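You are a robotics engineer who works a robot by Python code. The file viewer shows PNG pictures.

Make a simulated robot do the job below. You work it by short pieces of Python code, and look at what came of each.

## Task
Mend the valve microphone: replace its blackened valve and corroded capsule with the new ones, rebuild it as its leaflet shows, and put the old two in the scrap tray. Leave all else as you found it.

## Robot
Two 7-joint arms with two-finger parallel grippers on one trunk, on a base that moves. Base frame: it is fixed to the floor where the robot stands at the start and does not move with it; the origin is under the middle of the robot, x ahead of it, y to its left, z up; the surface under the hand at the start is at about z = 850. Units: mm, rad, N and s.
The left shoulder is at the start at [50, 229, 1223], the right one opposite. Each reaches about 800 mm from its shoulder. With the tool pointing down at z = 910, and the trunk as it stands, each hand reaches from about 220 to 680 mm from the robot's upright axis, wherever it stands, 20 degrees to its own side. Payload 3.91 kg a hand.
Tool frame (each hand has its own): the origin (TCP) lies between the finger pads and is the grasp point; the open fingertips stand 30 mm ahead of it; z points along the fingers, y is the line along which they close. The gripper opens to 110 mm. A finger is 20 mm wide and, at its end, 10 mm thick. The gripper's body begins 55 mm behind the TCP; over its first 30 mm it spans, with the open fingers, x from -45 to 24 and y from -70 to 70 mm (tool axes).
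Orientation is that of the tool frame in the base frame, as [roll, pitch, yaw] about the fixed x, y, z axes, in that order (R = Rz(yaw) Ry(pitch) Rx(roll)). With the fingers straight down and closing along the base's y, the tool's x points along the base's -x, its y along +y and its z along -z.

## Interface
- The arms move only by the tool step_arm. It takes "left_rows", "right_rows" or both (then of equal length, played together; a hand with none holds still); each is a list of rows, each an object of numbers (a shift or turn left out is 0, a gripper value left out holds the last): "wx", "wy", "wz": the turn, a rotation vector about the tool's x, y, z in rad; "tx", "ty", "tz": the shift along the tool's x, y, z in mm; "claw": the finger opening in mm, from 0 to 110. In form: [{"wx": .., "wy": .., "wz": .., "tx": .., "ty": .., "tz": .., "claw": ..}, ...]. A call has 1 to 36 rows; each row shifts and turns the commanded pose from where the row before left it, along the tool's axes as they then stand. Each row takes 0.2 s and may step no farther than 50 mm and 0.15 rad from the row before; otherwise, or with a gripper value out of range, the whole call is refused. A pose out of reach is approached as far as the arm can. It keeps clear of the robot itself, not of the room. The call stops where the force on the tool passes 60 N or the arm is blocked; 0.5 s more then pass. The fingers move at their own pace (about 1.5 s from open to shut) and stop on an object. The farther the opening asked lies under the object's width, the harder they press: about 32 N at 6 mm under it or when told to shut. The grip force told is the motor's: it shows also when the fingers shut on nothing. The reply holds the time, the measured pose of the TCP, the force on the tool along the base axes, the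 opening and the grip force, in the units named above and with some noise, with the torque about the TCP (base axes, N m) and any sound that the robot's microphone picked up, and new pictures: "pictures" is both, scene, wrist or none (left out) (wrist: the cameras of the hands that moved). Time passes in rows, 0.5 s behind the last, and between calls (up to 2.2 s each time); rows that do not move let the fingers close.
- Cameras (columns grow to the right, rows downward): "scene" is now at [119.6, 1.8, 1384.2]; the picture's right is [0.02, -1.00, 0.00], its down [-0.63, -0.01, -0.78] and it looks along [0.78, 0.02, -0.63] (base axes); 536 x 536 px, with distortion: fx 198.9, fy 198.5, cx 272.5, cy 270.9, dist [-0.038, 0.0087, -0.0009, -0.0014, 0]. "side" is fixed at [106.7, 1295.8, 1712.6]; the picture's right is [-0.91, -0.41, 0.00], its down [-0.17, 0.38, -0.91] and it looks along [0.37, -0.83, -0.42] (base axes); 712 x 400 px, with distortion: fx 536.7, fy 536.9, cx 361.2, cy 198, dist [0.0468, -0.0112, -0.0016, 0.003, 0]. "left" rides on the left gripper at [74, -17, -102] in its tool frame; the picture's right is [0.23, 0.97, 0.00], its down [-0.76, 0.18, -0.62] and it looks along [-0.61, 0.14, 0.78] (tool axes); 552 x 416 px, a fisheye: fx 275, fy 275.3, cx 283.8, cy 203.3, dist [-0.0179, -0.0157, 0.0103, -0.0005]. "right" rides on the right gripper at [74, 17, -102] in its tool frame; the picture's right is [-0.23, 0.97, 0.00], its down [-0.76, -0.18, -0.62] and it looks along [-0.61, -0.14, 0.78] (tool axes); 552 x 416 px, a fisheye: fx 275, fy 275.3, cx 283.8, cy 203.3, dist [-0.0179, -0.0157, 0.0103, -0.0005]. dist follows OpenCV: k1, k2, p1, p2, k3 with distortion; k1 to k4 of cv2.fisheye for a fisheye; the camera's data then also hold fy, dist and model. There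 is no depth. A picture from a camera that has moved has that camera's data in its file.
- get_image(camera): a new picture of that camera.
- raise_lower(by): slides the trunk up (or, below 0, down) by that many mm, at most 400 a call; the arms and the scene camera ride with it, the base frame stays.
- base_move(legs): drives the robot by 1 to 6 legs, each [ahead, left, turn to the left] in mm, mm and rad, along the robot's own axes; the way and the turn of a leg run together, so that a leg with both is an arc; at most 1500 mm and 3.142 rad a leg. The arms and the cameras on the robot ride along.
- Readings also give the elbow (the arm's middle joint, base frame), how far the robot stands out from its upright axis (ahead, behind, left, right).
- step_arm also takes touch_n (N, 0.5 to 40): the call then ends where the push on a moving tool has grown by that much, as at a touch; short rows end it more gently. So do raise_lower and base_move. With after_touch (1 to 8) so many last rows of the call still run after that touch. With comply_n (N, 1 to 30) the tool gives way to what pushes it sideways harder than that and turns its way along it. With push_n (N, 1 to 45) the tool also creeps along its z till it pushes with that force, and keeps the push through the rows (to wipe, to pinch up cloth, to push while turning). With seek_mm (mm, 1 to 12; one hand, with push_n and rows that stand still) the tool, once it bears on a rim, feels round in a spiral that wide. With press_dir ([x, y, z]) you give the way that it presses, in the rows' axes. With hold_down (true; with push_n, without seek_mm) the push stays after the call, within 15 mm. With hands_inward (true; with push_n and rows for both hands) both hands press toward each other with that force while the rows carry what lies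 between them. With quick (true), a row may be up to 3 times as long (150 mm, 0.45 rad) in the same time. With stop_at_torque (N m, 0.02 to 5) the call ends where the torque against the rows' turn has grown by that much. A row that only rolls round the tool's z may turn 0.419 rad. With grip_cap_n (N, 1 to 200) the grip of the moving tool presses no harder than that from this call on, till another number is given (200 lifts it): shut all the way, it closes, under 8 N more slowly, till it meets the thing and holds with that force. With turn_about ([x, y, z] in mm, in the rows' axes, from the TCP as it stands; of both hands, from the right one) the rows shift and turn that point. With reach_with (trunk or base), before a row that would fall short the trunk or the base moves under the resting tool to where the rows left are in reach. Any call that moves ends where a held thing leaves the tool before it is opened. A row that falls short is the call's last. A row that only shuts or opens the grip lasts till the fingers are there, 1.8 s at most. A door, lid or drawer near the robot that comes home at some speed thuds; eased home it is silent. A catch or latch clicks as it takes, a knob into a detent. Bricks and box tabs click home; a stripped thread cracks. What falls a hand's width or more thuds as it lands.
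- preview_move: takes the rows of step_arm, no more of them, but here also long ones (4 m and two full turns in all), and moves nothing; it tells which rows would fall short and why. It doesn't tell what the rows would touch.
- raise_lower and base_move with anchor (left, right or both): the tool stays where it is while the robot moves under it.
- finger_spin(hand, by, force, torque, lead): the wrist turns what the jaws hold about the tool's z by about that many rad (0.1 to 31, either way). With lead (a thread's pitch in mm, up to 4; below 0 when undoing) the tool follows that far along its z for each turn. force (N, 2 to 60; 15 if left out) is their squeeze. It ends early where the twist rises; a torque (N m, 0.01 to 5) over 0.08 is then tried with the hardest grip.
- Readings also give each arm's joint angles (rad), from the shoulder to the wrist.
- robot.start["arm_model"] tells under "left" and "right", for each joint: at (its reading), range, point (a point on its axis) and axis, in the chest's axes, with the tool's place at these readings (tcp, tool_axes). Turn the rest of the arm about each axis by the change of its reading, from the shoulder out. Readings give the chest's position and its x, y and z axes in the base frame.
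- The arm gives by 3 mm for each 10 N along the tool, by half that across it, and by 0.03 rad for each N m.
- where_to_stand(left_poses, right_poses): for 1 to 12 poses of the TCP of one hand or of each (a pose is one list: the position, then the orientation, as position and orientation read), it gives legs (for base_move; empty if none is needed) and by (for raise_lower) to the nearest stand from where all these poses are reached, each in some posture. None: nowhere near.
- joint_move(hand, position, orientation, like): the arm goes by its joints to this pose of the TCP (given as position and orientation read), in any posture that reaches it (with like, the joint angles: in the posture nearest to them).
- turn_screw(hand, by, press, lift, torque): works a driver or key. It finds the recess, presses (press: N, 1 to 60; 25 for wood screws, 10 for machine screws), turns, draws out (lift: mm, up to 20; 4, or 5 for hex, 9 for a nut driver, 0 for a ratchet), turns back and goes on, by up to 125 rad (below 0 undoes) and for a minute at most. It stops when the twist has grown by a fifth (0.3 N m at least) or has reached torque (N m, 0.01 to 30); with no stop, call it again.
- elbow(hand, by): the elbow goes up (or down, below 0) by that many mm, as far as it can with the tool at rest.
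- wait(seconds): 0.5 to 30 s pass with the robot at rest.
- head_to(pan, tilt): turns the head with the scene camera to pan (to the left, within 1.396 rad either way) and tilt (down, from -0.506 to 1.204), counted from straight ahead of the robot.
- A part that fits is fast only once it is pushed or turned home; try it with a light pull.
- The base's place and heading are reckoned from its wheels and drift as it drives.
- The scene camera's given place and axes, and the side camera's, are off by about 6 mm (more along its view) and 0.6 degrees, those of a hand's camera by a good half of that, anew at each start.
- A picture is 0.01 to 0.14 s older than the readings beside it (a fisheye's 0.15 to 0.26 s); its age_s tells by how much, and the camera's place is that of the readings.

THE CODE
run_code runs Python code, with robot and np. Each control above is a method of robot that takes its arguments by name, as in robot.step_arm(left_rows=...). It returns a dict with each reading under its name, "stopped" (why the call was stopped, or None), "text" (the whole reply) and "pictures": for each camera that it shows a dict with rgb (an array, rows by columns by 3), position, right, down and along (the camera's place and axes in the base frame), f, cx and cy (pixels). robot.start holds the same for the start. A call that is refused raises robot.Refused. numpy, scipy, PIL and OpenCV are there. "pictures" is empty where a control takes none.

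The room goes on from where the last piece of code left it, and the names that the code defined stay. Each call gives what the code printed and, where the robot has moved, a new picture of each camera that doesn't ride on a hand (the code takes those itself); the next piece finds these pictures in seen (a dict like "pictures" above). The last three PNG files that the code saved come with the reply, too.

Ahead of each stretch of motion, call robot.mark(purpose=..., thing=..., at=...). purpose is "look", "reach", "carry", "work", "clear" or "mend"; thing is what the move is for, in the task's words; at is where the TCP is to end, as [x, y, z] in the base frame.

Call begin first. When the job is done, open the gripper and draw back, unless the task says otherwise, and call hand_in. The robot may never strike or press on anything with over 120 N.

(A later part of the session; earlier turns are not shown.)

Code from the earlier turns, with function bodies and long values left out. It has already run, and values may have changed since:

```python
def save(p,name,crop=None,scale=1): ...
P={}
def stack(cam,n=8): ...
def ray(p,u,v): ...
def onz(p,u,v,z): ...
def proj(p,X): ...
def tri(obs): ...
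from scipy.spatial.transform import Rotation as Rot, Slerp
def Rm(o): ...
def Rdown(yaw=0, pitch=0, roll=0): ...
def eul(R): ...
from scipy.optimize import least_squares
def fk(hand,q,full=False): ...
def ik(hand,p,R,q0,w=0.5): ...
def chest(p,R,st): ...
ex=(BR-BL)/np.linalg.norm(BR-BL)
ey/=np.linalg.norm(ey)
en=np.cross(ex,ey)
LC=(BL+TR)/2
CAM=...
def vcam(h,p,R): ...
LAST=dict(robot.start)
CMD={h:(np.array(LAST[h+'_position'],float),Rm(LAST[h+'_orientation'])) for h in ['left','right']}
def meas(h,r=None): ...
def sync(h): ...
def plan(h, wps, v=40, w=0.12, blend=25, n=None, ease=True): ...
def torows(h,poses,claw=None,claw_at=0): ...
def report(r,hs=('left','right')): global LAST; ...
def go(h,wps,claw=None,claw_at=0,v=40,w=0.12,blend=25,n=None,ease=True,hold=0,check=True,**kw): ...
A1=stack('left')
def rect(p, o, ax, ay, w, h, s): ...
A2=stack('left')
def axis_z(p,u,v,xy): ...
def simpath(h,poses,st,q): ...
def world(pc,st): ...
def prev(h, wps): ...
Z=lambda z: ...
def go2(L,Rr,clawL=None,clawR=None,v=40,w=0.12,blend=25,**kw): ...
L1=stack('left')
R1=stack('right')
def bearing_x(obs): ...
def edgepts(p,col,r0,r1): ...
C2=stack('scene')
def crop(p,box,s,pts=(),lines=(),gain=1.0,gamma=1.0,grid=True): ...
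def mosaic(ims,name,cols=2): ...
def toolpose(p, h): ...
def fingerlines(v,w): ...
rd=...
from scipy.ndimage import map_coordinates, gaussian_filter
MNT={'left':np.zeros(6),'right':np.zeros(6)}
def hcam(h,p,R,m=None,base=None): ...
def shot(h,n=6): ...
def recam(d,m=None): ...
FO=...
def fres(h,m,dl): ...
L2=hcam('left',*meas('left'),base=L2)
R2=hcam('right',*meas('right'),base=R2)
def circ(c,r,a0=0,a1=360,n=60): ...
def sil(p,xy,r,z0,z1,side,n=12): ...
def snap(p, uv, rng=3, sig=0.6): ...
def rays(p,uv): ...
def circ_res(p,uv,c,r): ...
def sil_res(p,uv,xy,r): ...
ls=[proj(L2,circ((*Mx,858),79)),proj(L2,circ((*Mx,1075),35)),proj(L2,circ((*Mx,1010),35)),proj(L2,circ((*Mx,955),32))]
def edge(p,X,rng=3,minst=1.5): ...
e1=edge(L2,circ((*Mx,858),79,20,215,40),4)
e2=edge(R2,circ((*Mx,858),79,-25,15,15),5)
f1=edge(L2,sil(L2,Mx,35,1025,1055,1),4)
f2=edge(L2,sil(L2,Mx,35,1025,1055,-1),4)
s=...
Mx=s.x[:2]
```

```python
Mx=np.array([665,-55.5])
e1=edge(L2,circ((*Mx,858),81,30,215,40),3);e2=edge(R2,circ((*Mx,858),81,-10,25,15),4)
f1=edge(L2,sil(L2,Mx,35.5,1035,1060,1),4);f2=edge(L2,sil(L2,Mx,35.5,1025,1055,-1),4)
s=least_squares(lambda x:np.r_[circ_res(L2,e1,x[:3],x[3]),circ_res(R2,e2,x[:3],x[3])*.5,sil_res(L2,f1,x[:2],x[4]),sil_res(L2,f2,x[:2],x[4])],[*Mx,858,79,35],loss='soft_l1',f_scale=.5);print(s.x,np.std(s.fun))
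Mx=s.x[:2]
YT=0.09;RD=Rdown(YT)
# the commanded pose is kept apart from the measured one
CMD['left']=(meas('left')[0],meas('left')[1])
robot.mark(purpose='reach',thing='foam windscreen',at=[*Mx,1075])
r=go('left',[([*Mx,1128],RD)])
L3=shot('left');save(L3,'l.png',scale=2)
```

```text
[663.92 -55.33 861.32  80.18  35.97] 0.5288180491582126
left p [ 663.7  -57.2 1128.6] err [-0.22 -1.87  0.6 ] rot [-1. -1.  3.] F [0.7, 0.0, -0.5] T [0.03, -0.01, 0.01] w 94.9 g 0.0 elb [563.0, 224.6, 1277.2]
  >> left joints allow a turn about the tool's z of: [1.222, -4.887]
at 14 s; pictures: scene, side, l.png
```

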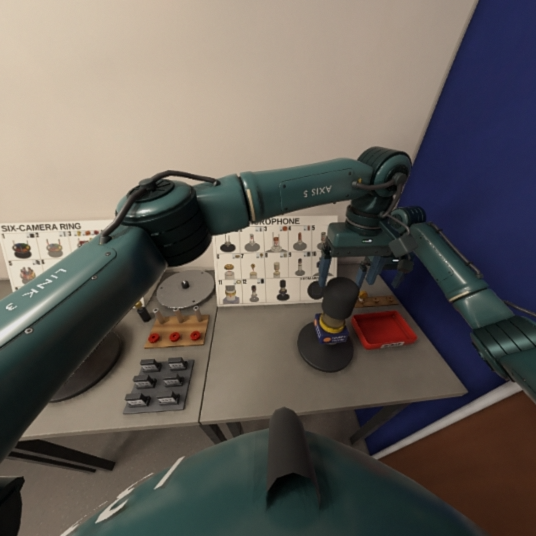

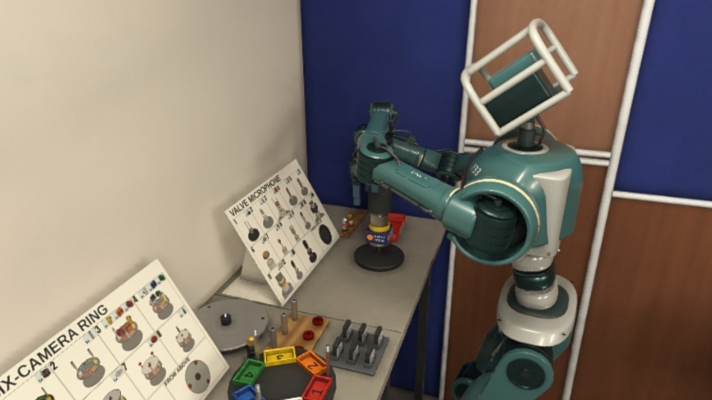

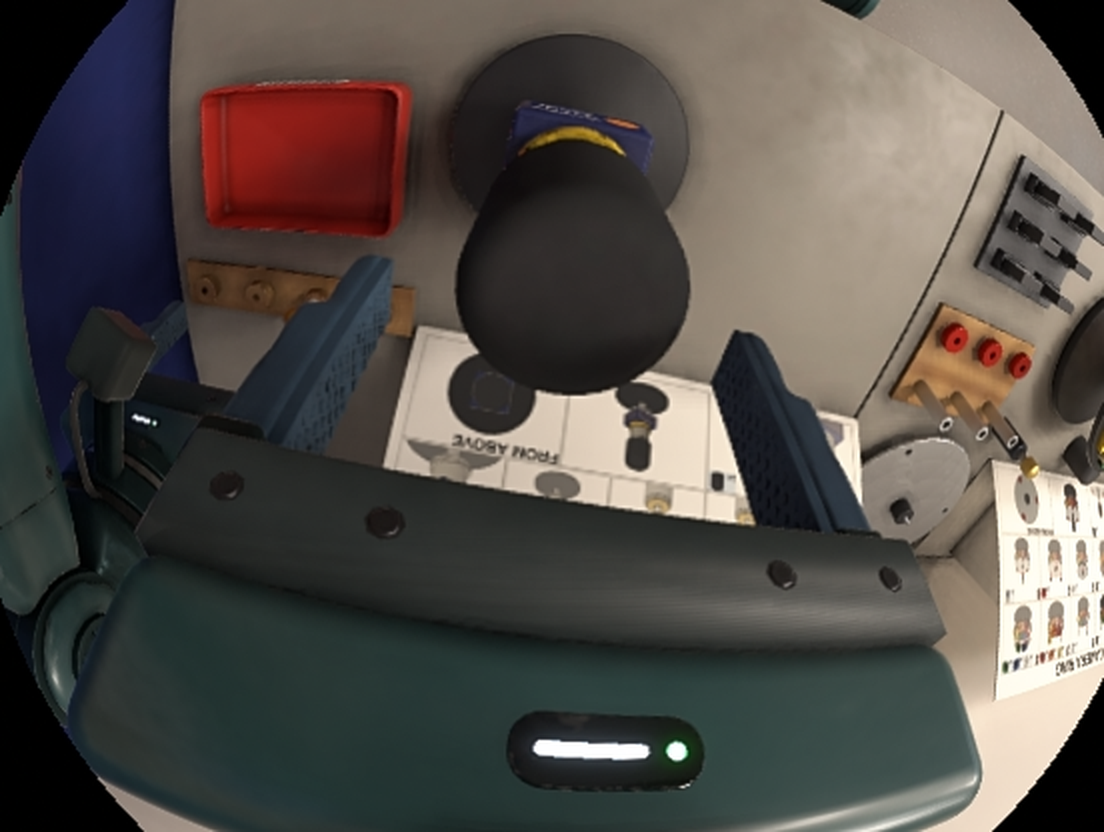

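```python
e3=edge(L3,circ((*Mx,861),80,40,200,40),3);f3=edge(L3,sil(L3,Mx,36,1040,1065,1),4);f4=edge(L3,sil(L3,Mx,36,1040,1065,-1),4)
g2=edge(L2,circ((*Mx,1083),33,-40,40,14),5);g3=edge(L3,circ((*Mx,1083),33,-40,50,14),5)
b2=edge(L2,circ((*Mx,1010),33,150,220,14),3);b3=edge(L3,circ((*Mx,1010),33,155,215,14),3)
def F(x): return np.r_[circ_res(L2,e1,x[:3],x[3]),circ_res(L3,e3,x[:3],x[3]),circ_res(R2,e2,x[:3],x[3])*.5,sil_res(L2,f1,x[:2],x[4]),sil_res(L2,f2,x[:2],x[4]),sil_res(L3,f3,x[:2],x[4]),sil_res(L3,f4,x[:2],x[4]),circ_res(L2,g2,[*x[:2],x[5]],x[6]),circ_res(L3,g3,[*x[:2],x[5]],x[6]),circ_res(L2,b2,[*x[:2],x[7]],x[8]),circ_res(L3,b3,[*x[:2],x[7]],x[8])]
s=least_squares(F,[*Mx,861,80,36,1083,33,1010,33],loss='soft_l1',f_scale=.5);print(s.x,np.std(s.fun))
for p,a,b in [(L2,f1,f2),(L3,f3,f4)]: print(sil_res(p,a,s.x[:2],36).mean(),sil_res(p,b,s.x[:2],36).mean())
crop(L3,(215,5,355,205),7,pts=np.r_[e3,f3,f4,g3,b3],gamma=.55).save('a.png')
print(tri([(L2,471,64),(L3,501,55.5)]))
```

```text
[ 661.51  -55.34  869.99   78.77   35.34 1094.45   30.92 1029.12   36.39] 0.7264842405437573
-0.8132819918334407 -0.7241661926408085
-0.14501707560621155 -0.8246746238449513
(array([474.49, 245.78, 864.24]), [0.2, 0.2])
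at 14 s; pictures: a.png
```

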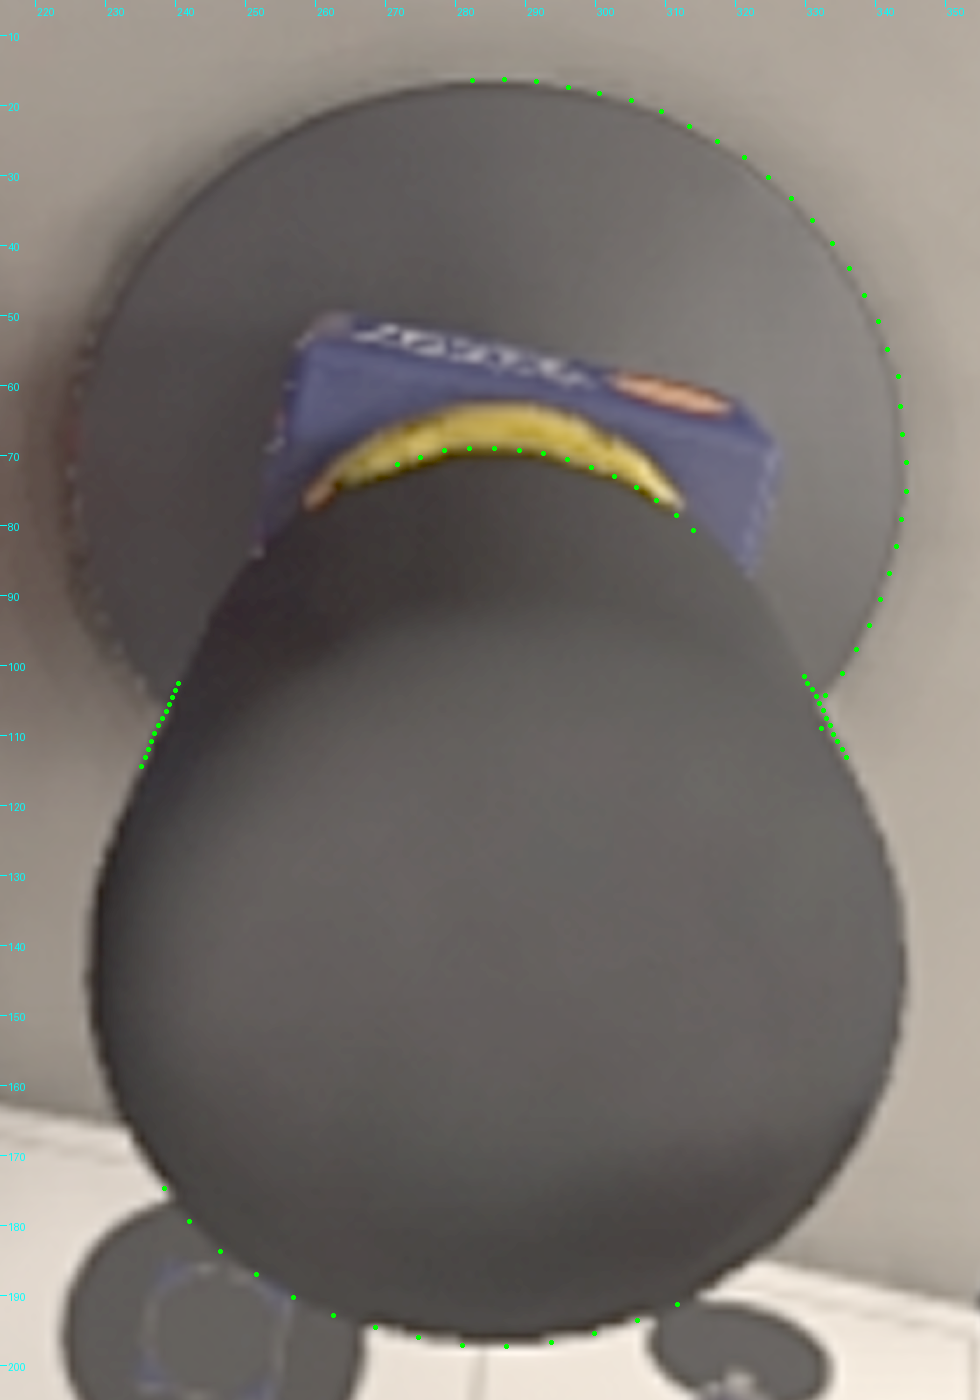

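```python
Mx=np.array([662.5,-55.3])
def grip(h,w,cap=None,extra=1):
    kw={} if cap is None else dict(grip_cap_n=cap)
    r=robot.step_arm(**{h+'_rows':[dict(claw=w)]+[dict()]*extra},**kw);report(r,[h]);return r
sync('left')
r=go('left',[([*Mx,1068],RD)],v=25,claw=86)
L4=shot('left')
r=grip('left',0,cap=15,extra=2)
L5=shot('left');mosaic([crop(L4,(170,0,410,240),3,gamma=.6),crop(L5,(170,0,410,240),3,gamma=.6)],'a.png')
```

```text
left p [ 661.8  -52.2 1069.6] err [-0.7  3.1  1.6] rot [-1. -3.  3.] F [-0.5, 0.3, 0.3] T [0.03, 0.01, 0.0] w 86.0 g 0.2 elb [572.5, 234.4, 1248.0]
  >> left joints allow a turn about the tool's z of: [1.222, -4.712]
left p [ 663.1  -52.9 1069.4] err [0.6 2.4 1.4] rot [-2.  3. -5.] F [-1.1, -0.5, 0.5] T [-0.04, 0.01, -0.02] w 71.8 g 12.1 elb [572.8, 234.7, 1246.0]
  >> left joints allow a turn about the tool's z of: [1.222, -4.712]
at 17 s; pictures: scene, side, a.png
```

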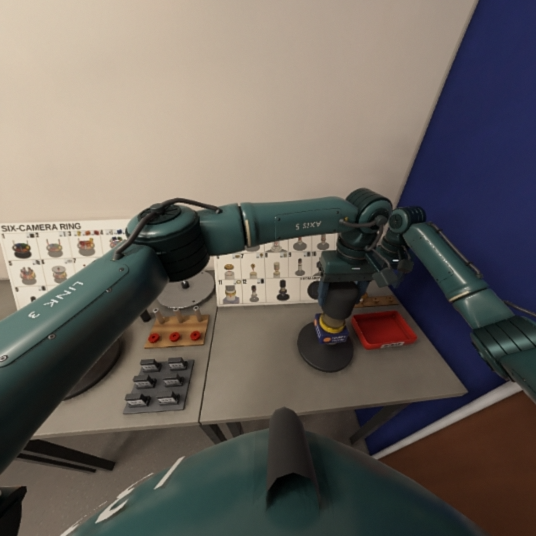

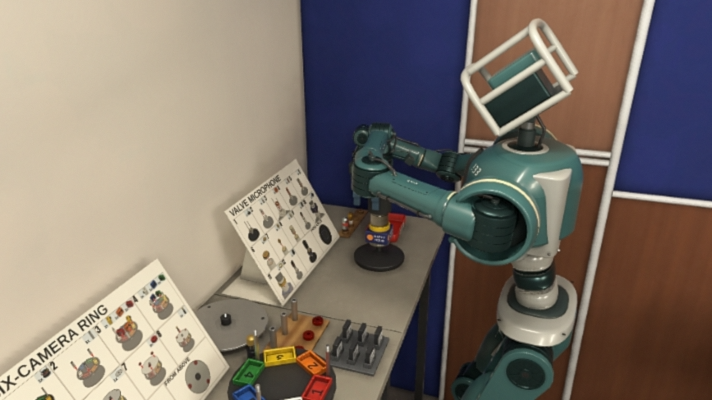

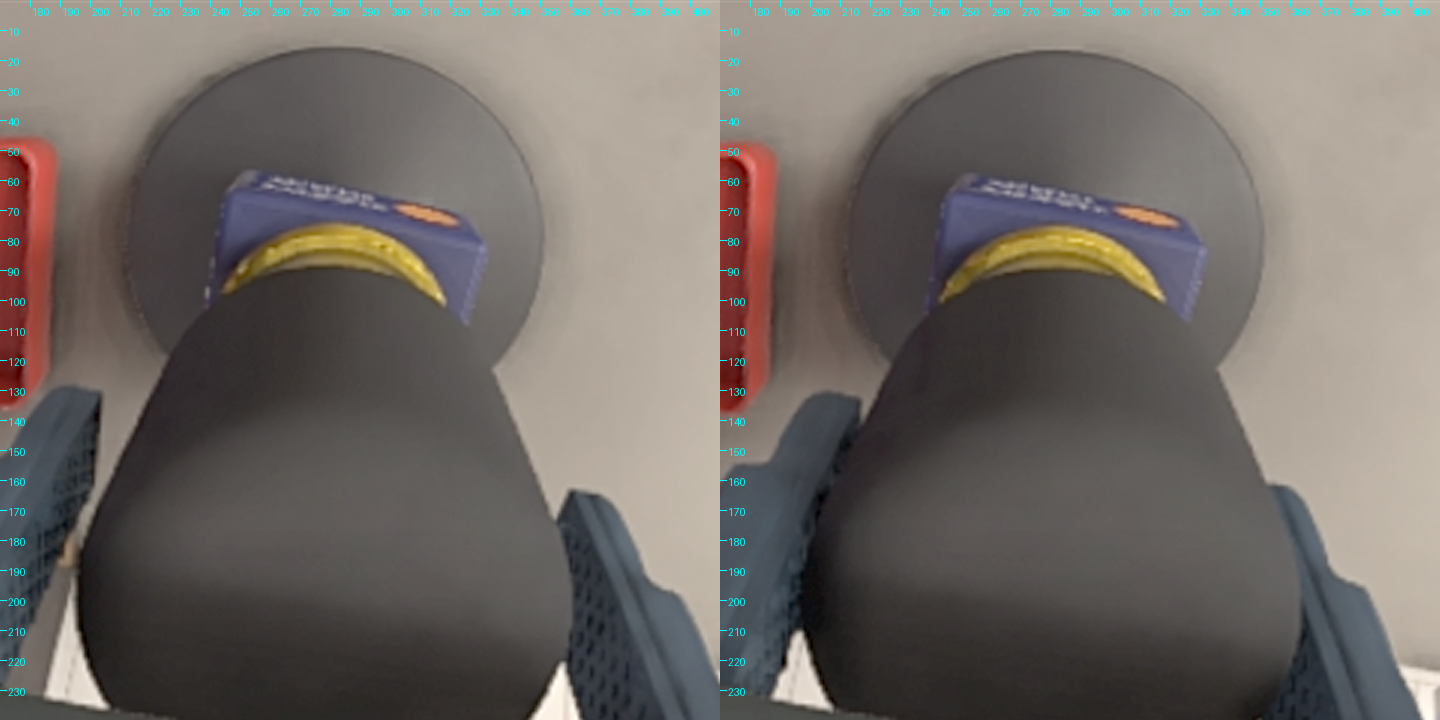

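```python
def basefit(p,c0=None,z=862,r=80,a=(60,200)):
    c=np.array(Mx if c0 is None else c0)
    for it in range(2):
        e=edge(p,circ((*c,z),r,*a,40),3 if it==0 else 2,3)
        s=least_squares(lambda x:circ_res(p,e,[*x,z],r),c,loss='soft_l1',f_scale=.3);c=s.x
    return c,np.std(s.fun),len(e)
for n,p in dict(L2=L2,L3=L3,L4=L4,L5=L5).items():
    print(n,p['tcp'],basefit(p))
g=robot.get_image(camera='left')['pictures']['left'];print(toolpose(g,'left')[0],basefit(dict(g,rgb=L5['rgb'])))
a,B=fk('left',np.array(LAST['left_joint angles']));print(a+LAST['chest position'],LAST['chest position'],LAST['chest axes'])
```

```text
L2 [ 619.8  -33.  1162.5] (array([663.57, -55.32]), np.float64(0.20578895091677982), 40)
L3 [ 663.7  -57.2 1128.6] (array([662.32, -54.34]), np.float64(0.23364350530883357), 36)
L4 [ 661.8  -52.2 1069.6] (array([661.59, -53.17]), np.float64(0.1464025669073878), 37)
L5 [ 663.1  -52.9 1069.4] (array([662.85, -53.41]), np.float64(0.4325579508025682), 37)
[ 664.08  -53.41 1069.35] (array([663.89, -55.71]), np.float64(0.45712436020284253), 37)
[ 662.59  -51.46 1068.85] [223.5, 90.2, 1223.3] [[1.0, -0.0003, 0.0], [0.0003, 1.0, 0.0], [0.0, 0.0, 1.0]]
at 17 s; pictures: none, as the robot has not moved
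```

```python
REC={}
REC['foam']=dict(mic=meas('left'),img=L5,w=71.8)
robot.mark(purpose='carry',thing='foam windscreen',at=[745,205,915])
c=CMD['left'][0].copy()
r=go('left',[(c+Z(12),None)],v=5,touch_n=8)
L6=shot('left');print(basefit(L6))
if not r['stopped'] and abs(r['left_wrist_force'][2])<3:
    r=go('left',[(c+Z(95),None)],v=18)
    L7=shot('left');save(L7,'l.png',scale=2)
```

```text
left p [ 662.5  -52.8 1080.9] err [0.  2.5 0.9] rot [-3.  3. -5.] F [-0.8, -0.4, 1.0] T [-0.02, -0.02, 0.01] w 71.8 g 12.8 elb [571.6, 233.9, 1251.5]
  >> left joints allow a turn about the tool's z of: [1.222, -4.712]
(array([663.29, -54.33]), np.float64(0.44544755767957744), 37)
left p [ 660.8  -53.4 1163.4] err [-1.7  1.9  0.4] rot [-1.  4. -8.] F [-0.2, -0.5, 0.6] T [-0.03, -0.04, 0.0] w 71.8 g 12.1 elb [561.5, 226.4, 1295.7]
  >> left joints allow a turn about the tool's z of: [1.222, -4.887]
at 20 s; pictures: scene, side, l.png
```

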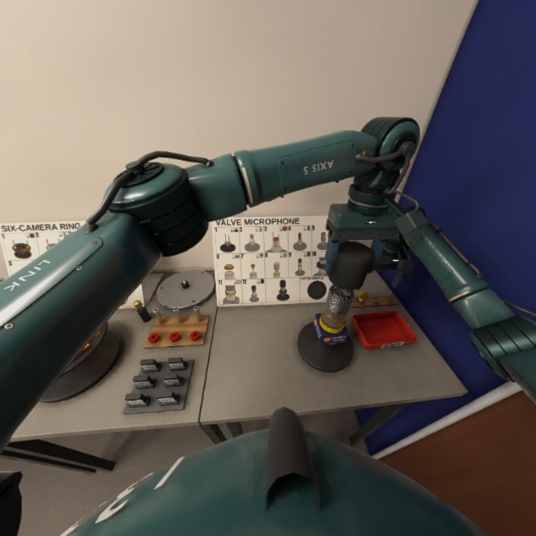

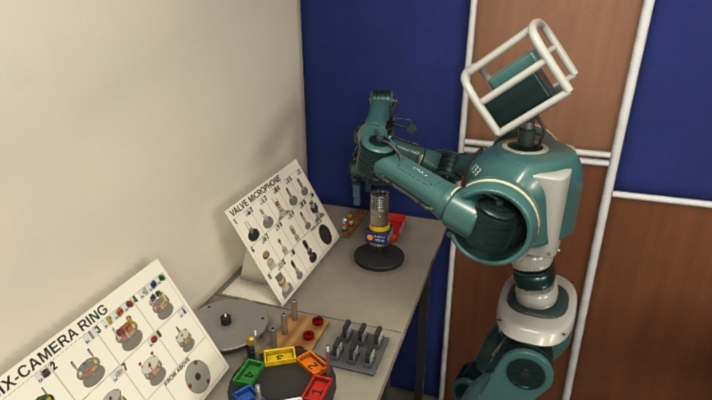

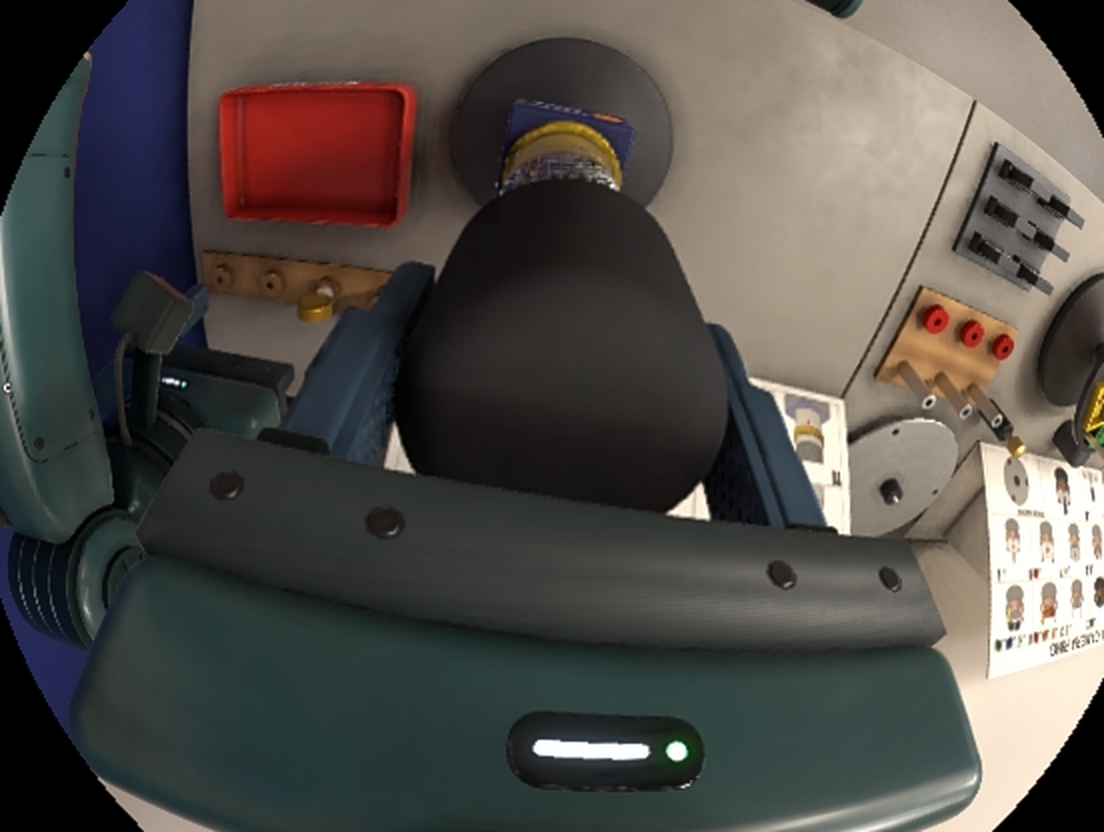

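```python
C3=stack('scene');S3=stack('side')
def rings(p,xy,L): return [proj(p,circ((*xy,z),r_)) for z,r_ in L]
Sx=(649.5,-57)
mosaic([crop(C3,(300,230,390,375),7,gamma=.7,lines=rings(C3,Mx,[(1080,27),(1105,36),(955,32)])),crop(S3,(340,150,420,280),8,gamma=.7,lines=rings(S3,Sx,[(1080,27),(1000,27),(950,32),(850,80)]))],'a.png')
```

```text
at 20 s; pictures: a.png
```

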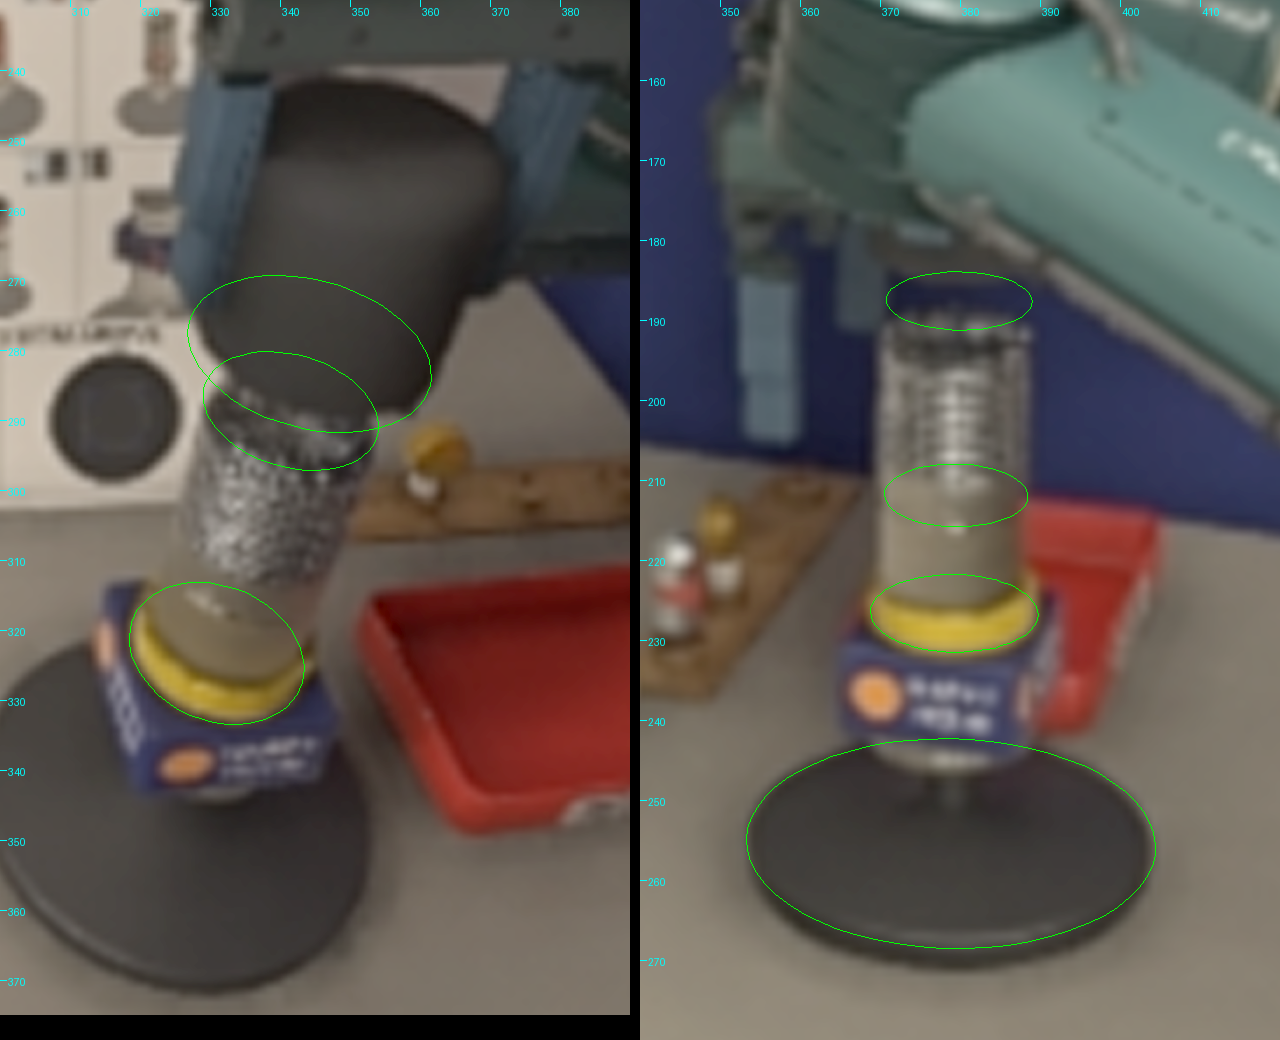

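```python
def touchdown(h,dist,n=3.0,step=3.0,**kw):
    c=CMD[h][0].copy()
    return go(h,[(c-Z(dist),None)],n=int(np.ceil(dist/step)),ease=False,touch_n=n,**kw)
r=go('left',[([700,60,1150],RD),([755,205,1000],RD),([755,205,920],RD)],blend=60)
r=touchdown('left',30)
print(r['text'])
```

```text
left p [756.3 207.2 920.9] err [1.3 2.2 0.9] rot [-1.  4. -8.] F [0.7, -1.4, -0.5] T [0.01, 0.0, -0.03] w 71.8 g 12.6 elb [559.8, 430.6, 1165.2]
  >> left joints allow a turn about the tool's z of: [0.873, -5.236]
STOPPED: stopped in row 10 (left hand): the force on the tool changed by as much as was asked; the commanded pose now lies on the row's line, as far along as the tool got
left p [754.6 207.9 899.5] err [-0.4  2.9  9.5] rot [-1.  4. -8.] F [-0.3, 0.7, 1.4] T [-0.02, -0.03, 0.0] w 71.8 g 12.5 elb [557.9, 424.5, 1158.5]
  >> left joints allow a turn about the tool's z of: [0.698, -5.236] | stopped in row 10 (left hand): the force on the tool changed by as much as was asked; the commanded pose now lies on the row's line, as far along as the tool got
time_s: 25.1
left_position: [754.6, 207.9, 899.5]
left_orientation: [-3.141, -0.004, -3.06]
left_wrist_force: [-0.3, 0.7, 1.4]
left_wrist_torque: [-0.02, -0.03, 0.0]
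left_gripper_width: 71.8
left_gripper_force: 12.5
left_joint angles: [1.347, 0.414, -1.651, 1.285, -1.719, 1.353, -2.161]
left_elbow: [557.9, 424.5, 1158.5]
right_position: [789.8, -214.4, 999.9]
right_orientation: [3.139, 0.004, -3.051]
right_wrist_force: [0.5, 0.0, 0.2]
right_wrist_torque: [-0.03, 0.01, -0.01]
right_gripper_width: 110.1
right_gripper_force: 0.0
right_joint angles: [1.033, 0.552, -0.644, 1.223, 0.894, -1.922, 0.239]
right_elbow: [515.4, -292.3, 1097.8]
left joints allow a turn about the tool's z of: [0.698, -5.236]
trunk travel left (down, up): [-444.0, 59.0]
robot x, y, heading: [227.5, 89.8, 0.001]
stands out: [612.0, 295.0, 400.0, 452.0]
chest position: [223.4, 90.2, 1223.2]
chest axes: [[1.0, -0.0003, 0.0001], [0.0003, 1.0, 0.0], [-0.0001, 0.0, 1.0]]
head pan, tilt: [0.019, 0.679]
stopped in row 10 (left hand): the force on the tool changed by as much as was asked; the commanded pose now lies on the row's line, as far along as the tool got
at 25 s; pictures: scene, side
```

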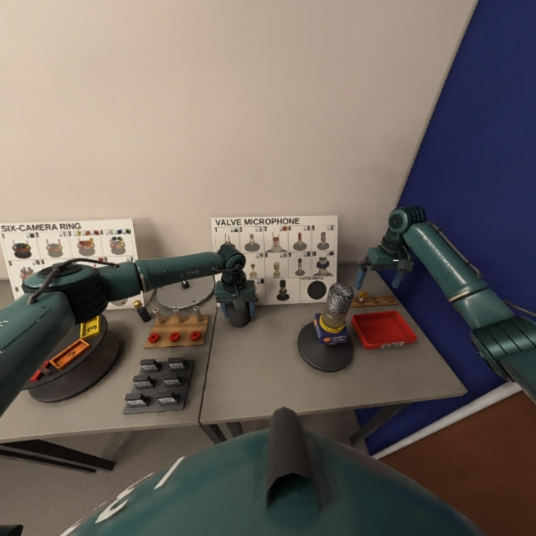

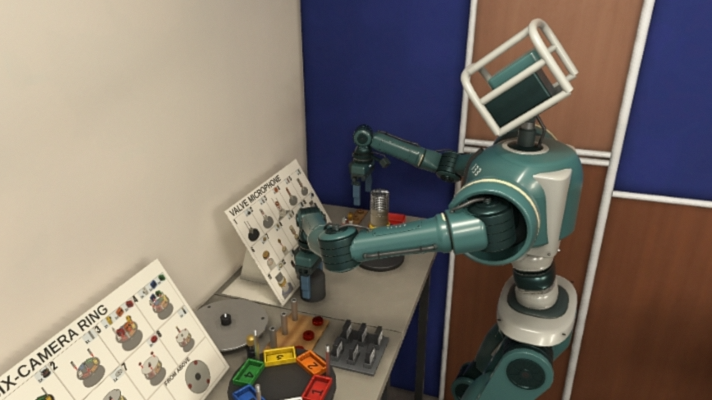

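```python
def boxpts(lo,hi,s=6):
    g=[np.linspace(a,b,max(2,int((b-a)/s)+1)) for a,b in zip(lo,hi)];X=np.stack(np.meshgrid(*g,indexing='ij'),-1).reshape(-1,3)
    return X[((X==np.array(lo))|(X==np.array(hi))).any(1)]
def handpts(h,w):
    cy=CAM[h]['p'][1]
    d={'body':np.r_[boxpts([-45,-70,-85],[24,70,-55]),boxpts([-45,-70,-110],[30,70,-85])],'cam':boxpts([54,cy-22,-135],[100,cy+22,-88]),'wrist':boxpts([-50,-50,-240],[50,50,-110],12)}
    d['fing']=np.concatenate([boxpts([-10,min(s*w/2,s*(w/2+t)),z0],[10,max(s*w/2,s*(w/2+t)),z1],4) for s in(-1,1) for t,z0,z1 in[(11.5,5,30),(21,-55,5)]])
    return d
OBS={'base':(Mx,80,850,872),'column':(Mx,28,850,1078),'foam':(np.array([754.6,207.9]),36,850,925)}
def clear(h,poses,w,skip=()):
    H=handpts(h,w);best={}
    for p,R in poses:
        for k,X in H.items():
            X=p+X@R.T
            ds={'table':(X[:,2]-850).min()}
            for n,(c,r,z0,z1) in OBS.items():
                if n in skip: continue
                a=np.linalg.norm(X[:,:2]-c,axis=1)-r;b=X[:,2]-z1
                ds[n]=np.where((a<0)&(b<0),np.maximum(a,b),np.hypot(np.maximum(a,0),np.maximum(b,0))).min()
            Y=X-(LC+[13,2,0]);a=np.maximum(np.abs(Y@ex)-212,0);b=np.maximum(np.abs(Y@ey)-151,0)
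            ds['leaflet']=np.sqrt(a*a+b*b+(Y@en)**2).min()
            for n,v_ in ds.items(): best[(k,n)]=min(best.get((k,n),1e9),v_)
    return {k:round(float(v_),1) for k,v_ in best.items() if v_<25}
TH=1.0
def Rtilt(yaw=YT): return Rdown(yaw+np.pi/2,-TH)
RT=Rtilt();print(RT)
def tcp_for_corner(c,R): return np.array(c,float)-R@[-10,0,30]
uy=np.array([-np.sin(YT),np.cos(YT),0]);ux=np.array([np.cos(YT),np.sin(YT),0])
M3=np.array([*Mx,0.])
pre=tcp_for_corner(M3+uy*55+Z(975),RT)
REC['foam']['tab']=meas('left')
c=CMD['left'][0]
wps=[(c+Z(85),None),(np.array([690,140,1020]),Rdown(YT+0.9,-0.45)),(pre,RT)]
print(pre,clear('left',plan('left',wps,n=60,blend=40),86),clear('left',[(tcp_for_corner(M3+Z(z),RT),RT) for z in (915,953,1000)],86))
print(robot.preview_move(left_rows=torows('left',plan('left',wps,blend=40)))['text'])
```

```text
[[ 0.05 -1.    0.08]
 [-0.54 -0.09 -0.84]
 [ 0.84  0.   -0.54]]
[655.77  19.24 999.62] {('fing', 'table'): 23.1, ('fing', 'foam'): 6.6} {('cam', 'column'): 11.9, ('fing', 'column'): 15.0}
every row is in reach
at 25 s; pictures: scene, side
```

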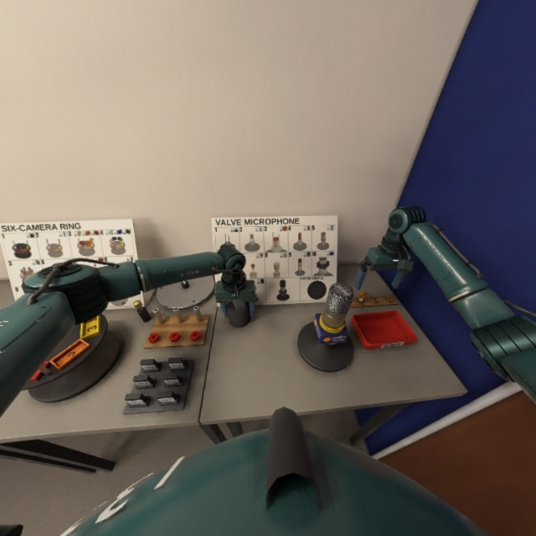

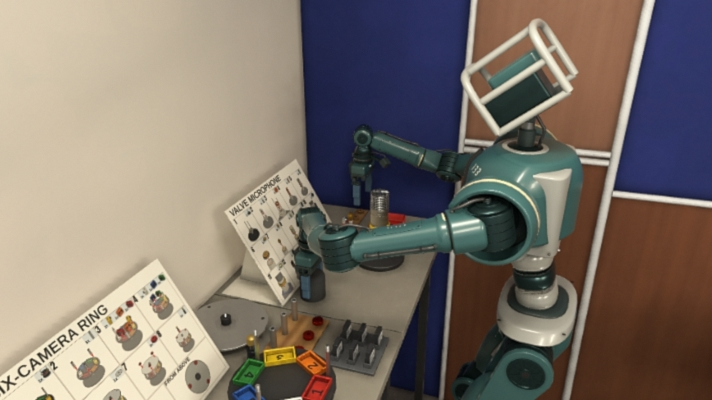

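```python
robot.mark(purpose='clear',thing='foam windscreen',at=(c+Z(85)).tolist())
REC['foam']['timg']=shot('left')
r=grip('left',86,extra=0)
REC['foam']['oimg']=shot('left')
robot.mark(purpose='reach',thing='yellow ring',at=tcp_for_corner(M3+Z(955),RT).tolist())
r=go('left',wps,blend=40,w=0.14)
T1=shot('left');save(T1,'l.png',scale=2);C4=stack('scene');S4=stack('side')
```

```text
left p [754.8 207.4 898.7] err [ 0.2 -0.5 -0.8] rot [0. 0. 0.] F [0.9, -0.3, 0.6] T [0.0, 0.0, -0.02] w 85.4 g 0.1 elb [557.0, 427.7, 1155.5]
  >> left joints allow a turn about the tool's z of: [0.698, -5.236]
left p [657.   18.2 998.3] err [ 1.23 -1.04 -1.32] rot [ 2. -6.  3.] F [-0.7, 0.0, -0.1] T [-0.02, 0.01, -0.02] w 85.4 g 0.0 elb [524.7, 454.0, 1103.3]
  >> left joints allow a turn about the tool's z of: [2.443, -3.491]
at 30 s; pictures: scene, side, l.png
```

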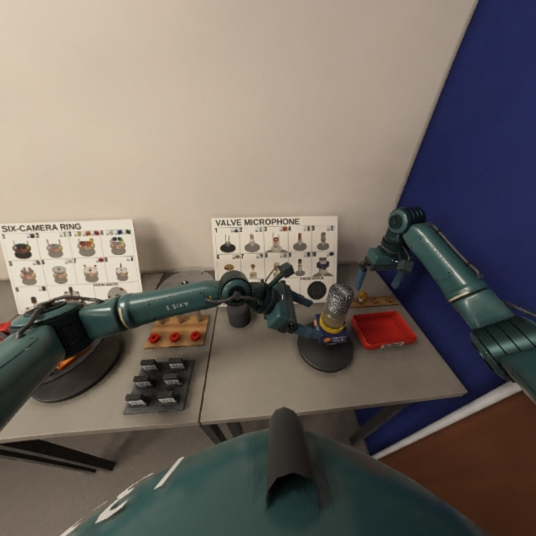

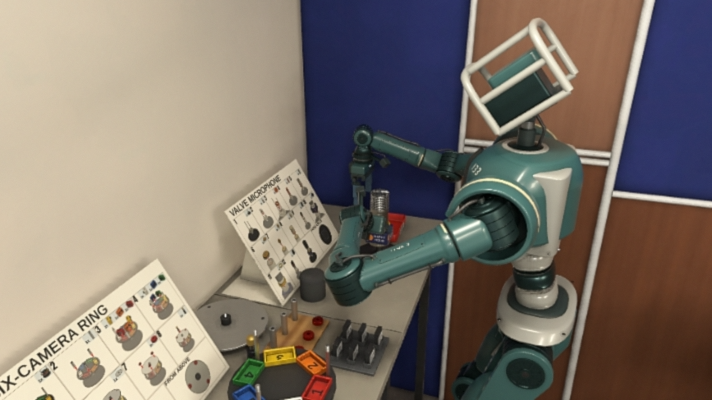

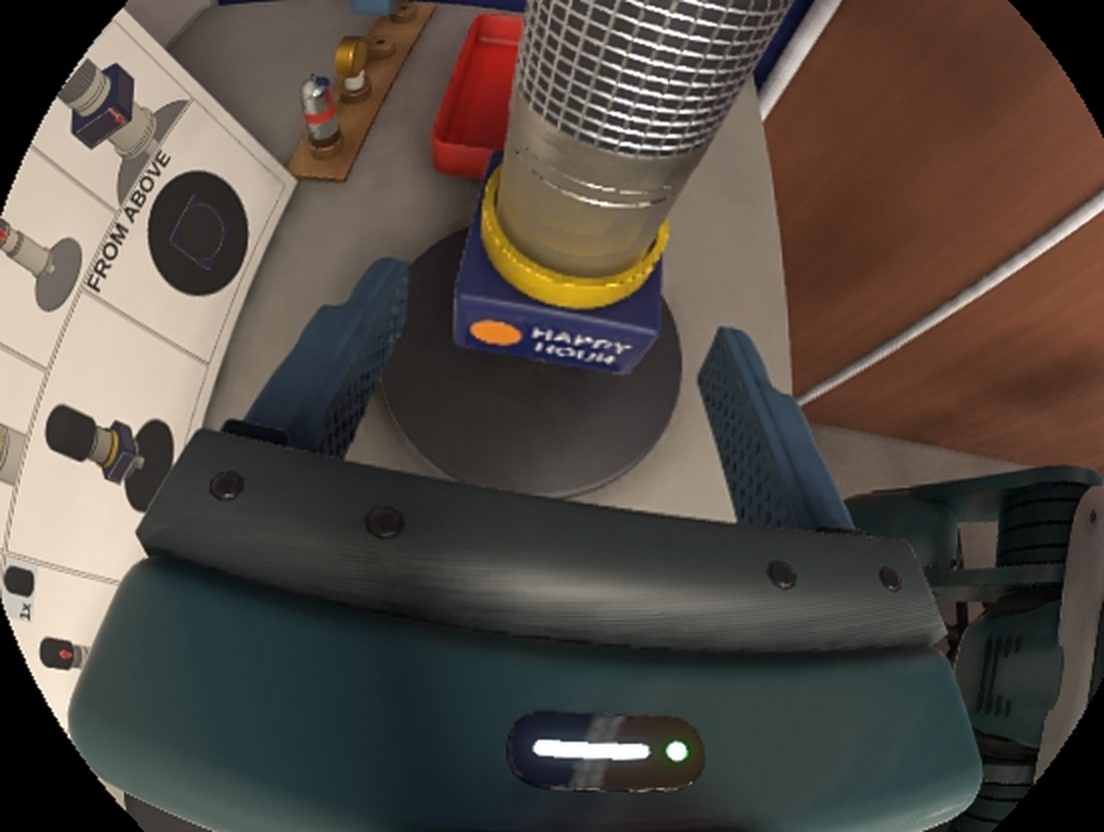

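```python
def sq(c,z,a,yaw):
    Zr=Rot.from_euler('z',yaw).as_matrix();return np.array([*c,z])+np.array([[a,a,0],[a,-a,0],[-a,-a,0],[-a,a,0],[a,a,0]])@Zr.T
print(basefit(T1,a=(20,160)))
ls=[proj(T1,circ((*Mx,z),r_,0,190)) for z,r_ in [(862,80),(952,32),(962,32),(1015,27.5)]]+[proj(T1,sil(T1,Mx,27.5,965,1060,s)) for s in(1,-1)]+[proj(T1,sq(Mx,z,35,YT)) for z in (952,915)]
crop(T1,(185,0,405,255),6,lines=ls,gamma=.8).save('a.png')
crop(T1,(215,60,345,200),10,gamma=.7).save('b.png')
mosaic([crop(L4,(230,45,340,125),9,gamma=.6),crop(L2,(215,65,300,125),10,gamma=.6)],'c.png',1)
```

```text
(array([662.57, -54.67]), np.float64(0.9089751439442599), 39)
at 30 s; pictures: a.png, b.png, c.png
```

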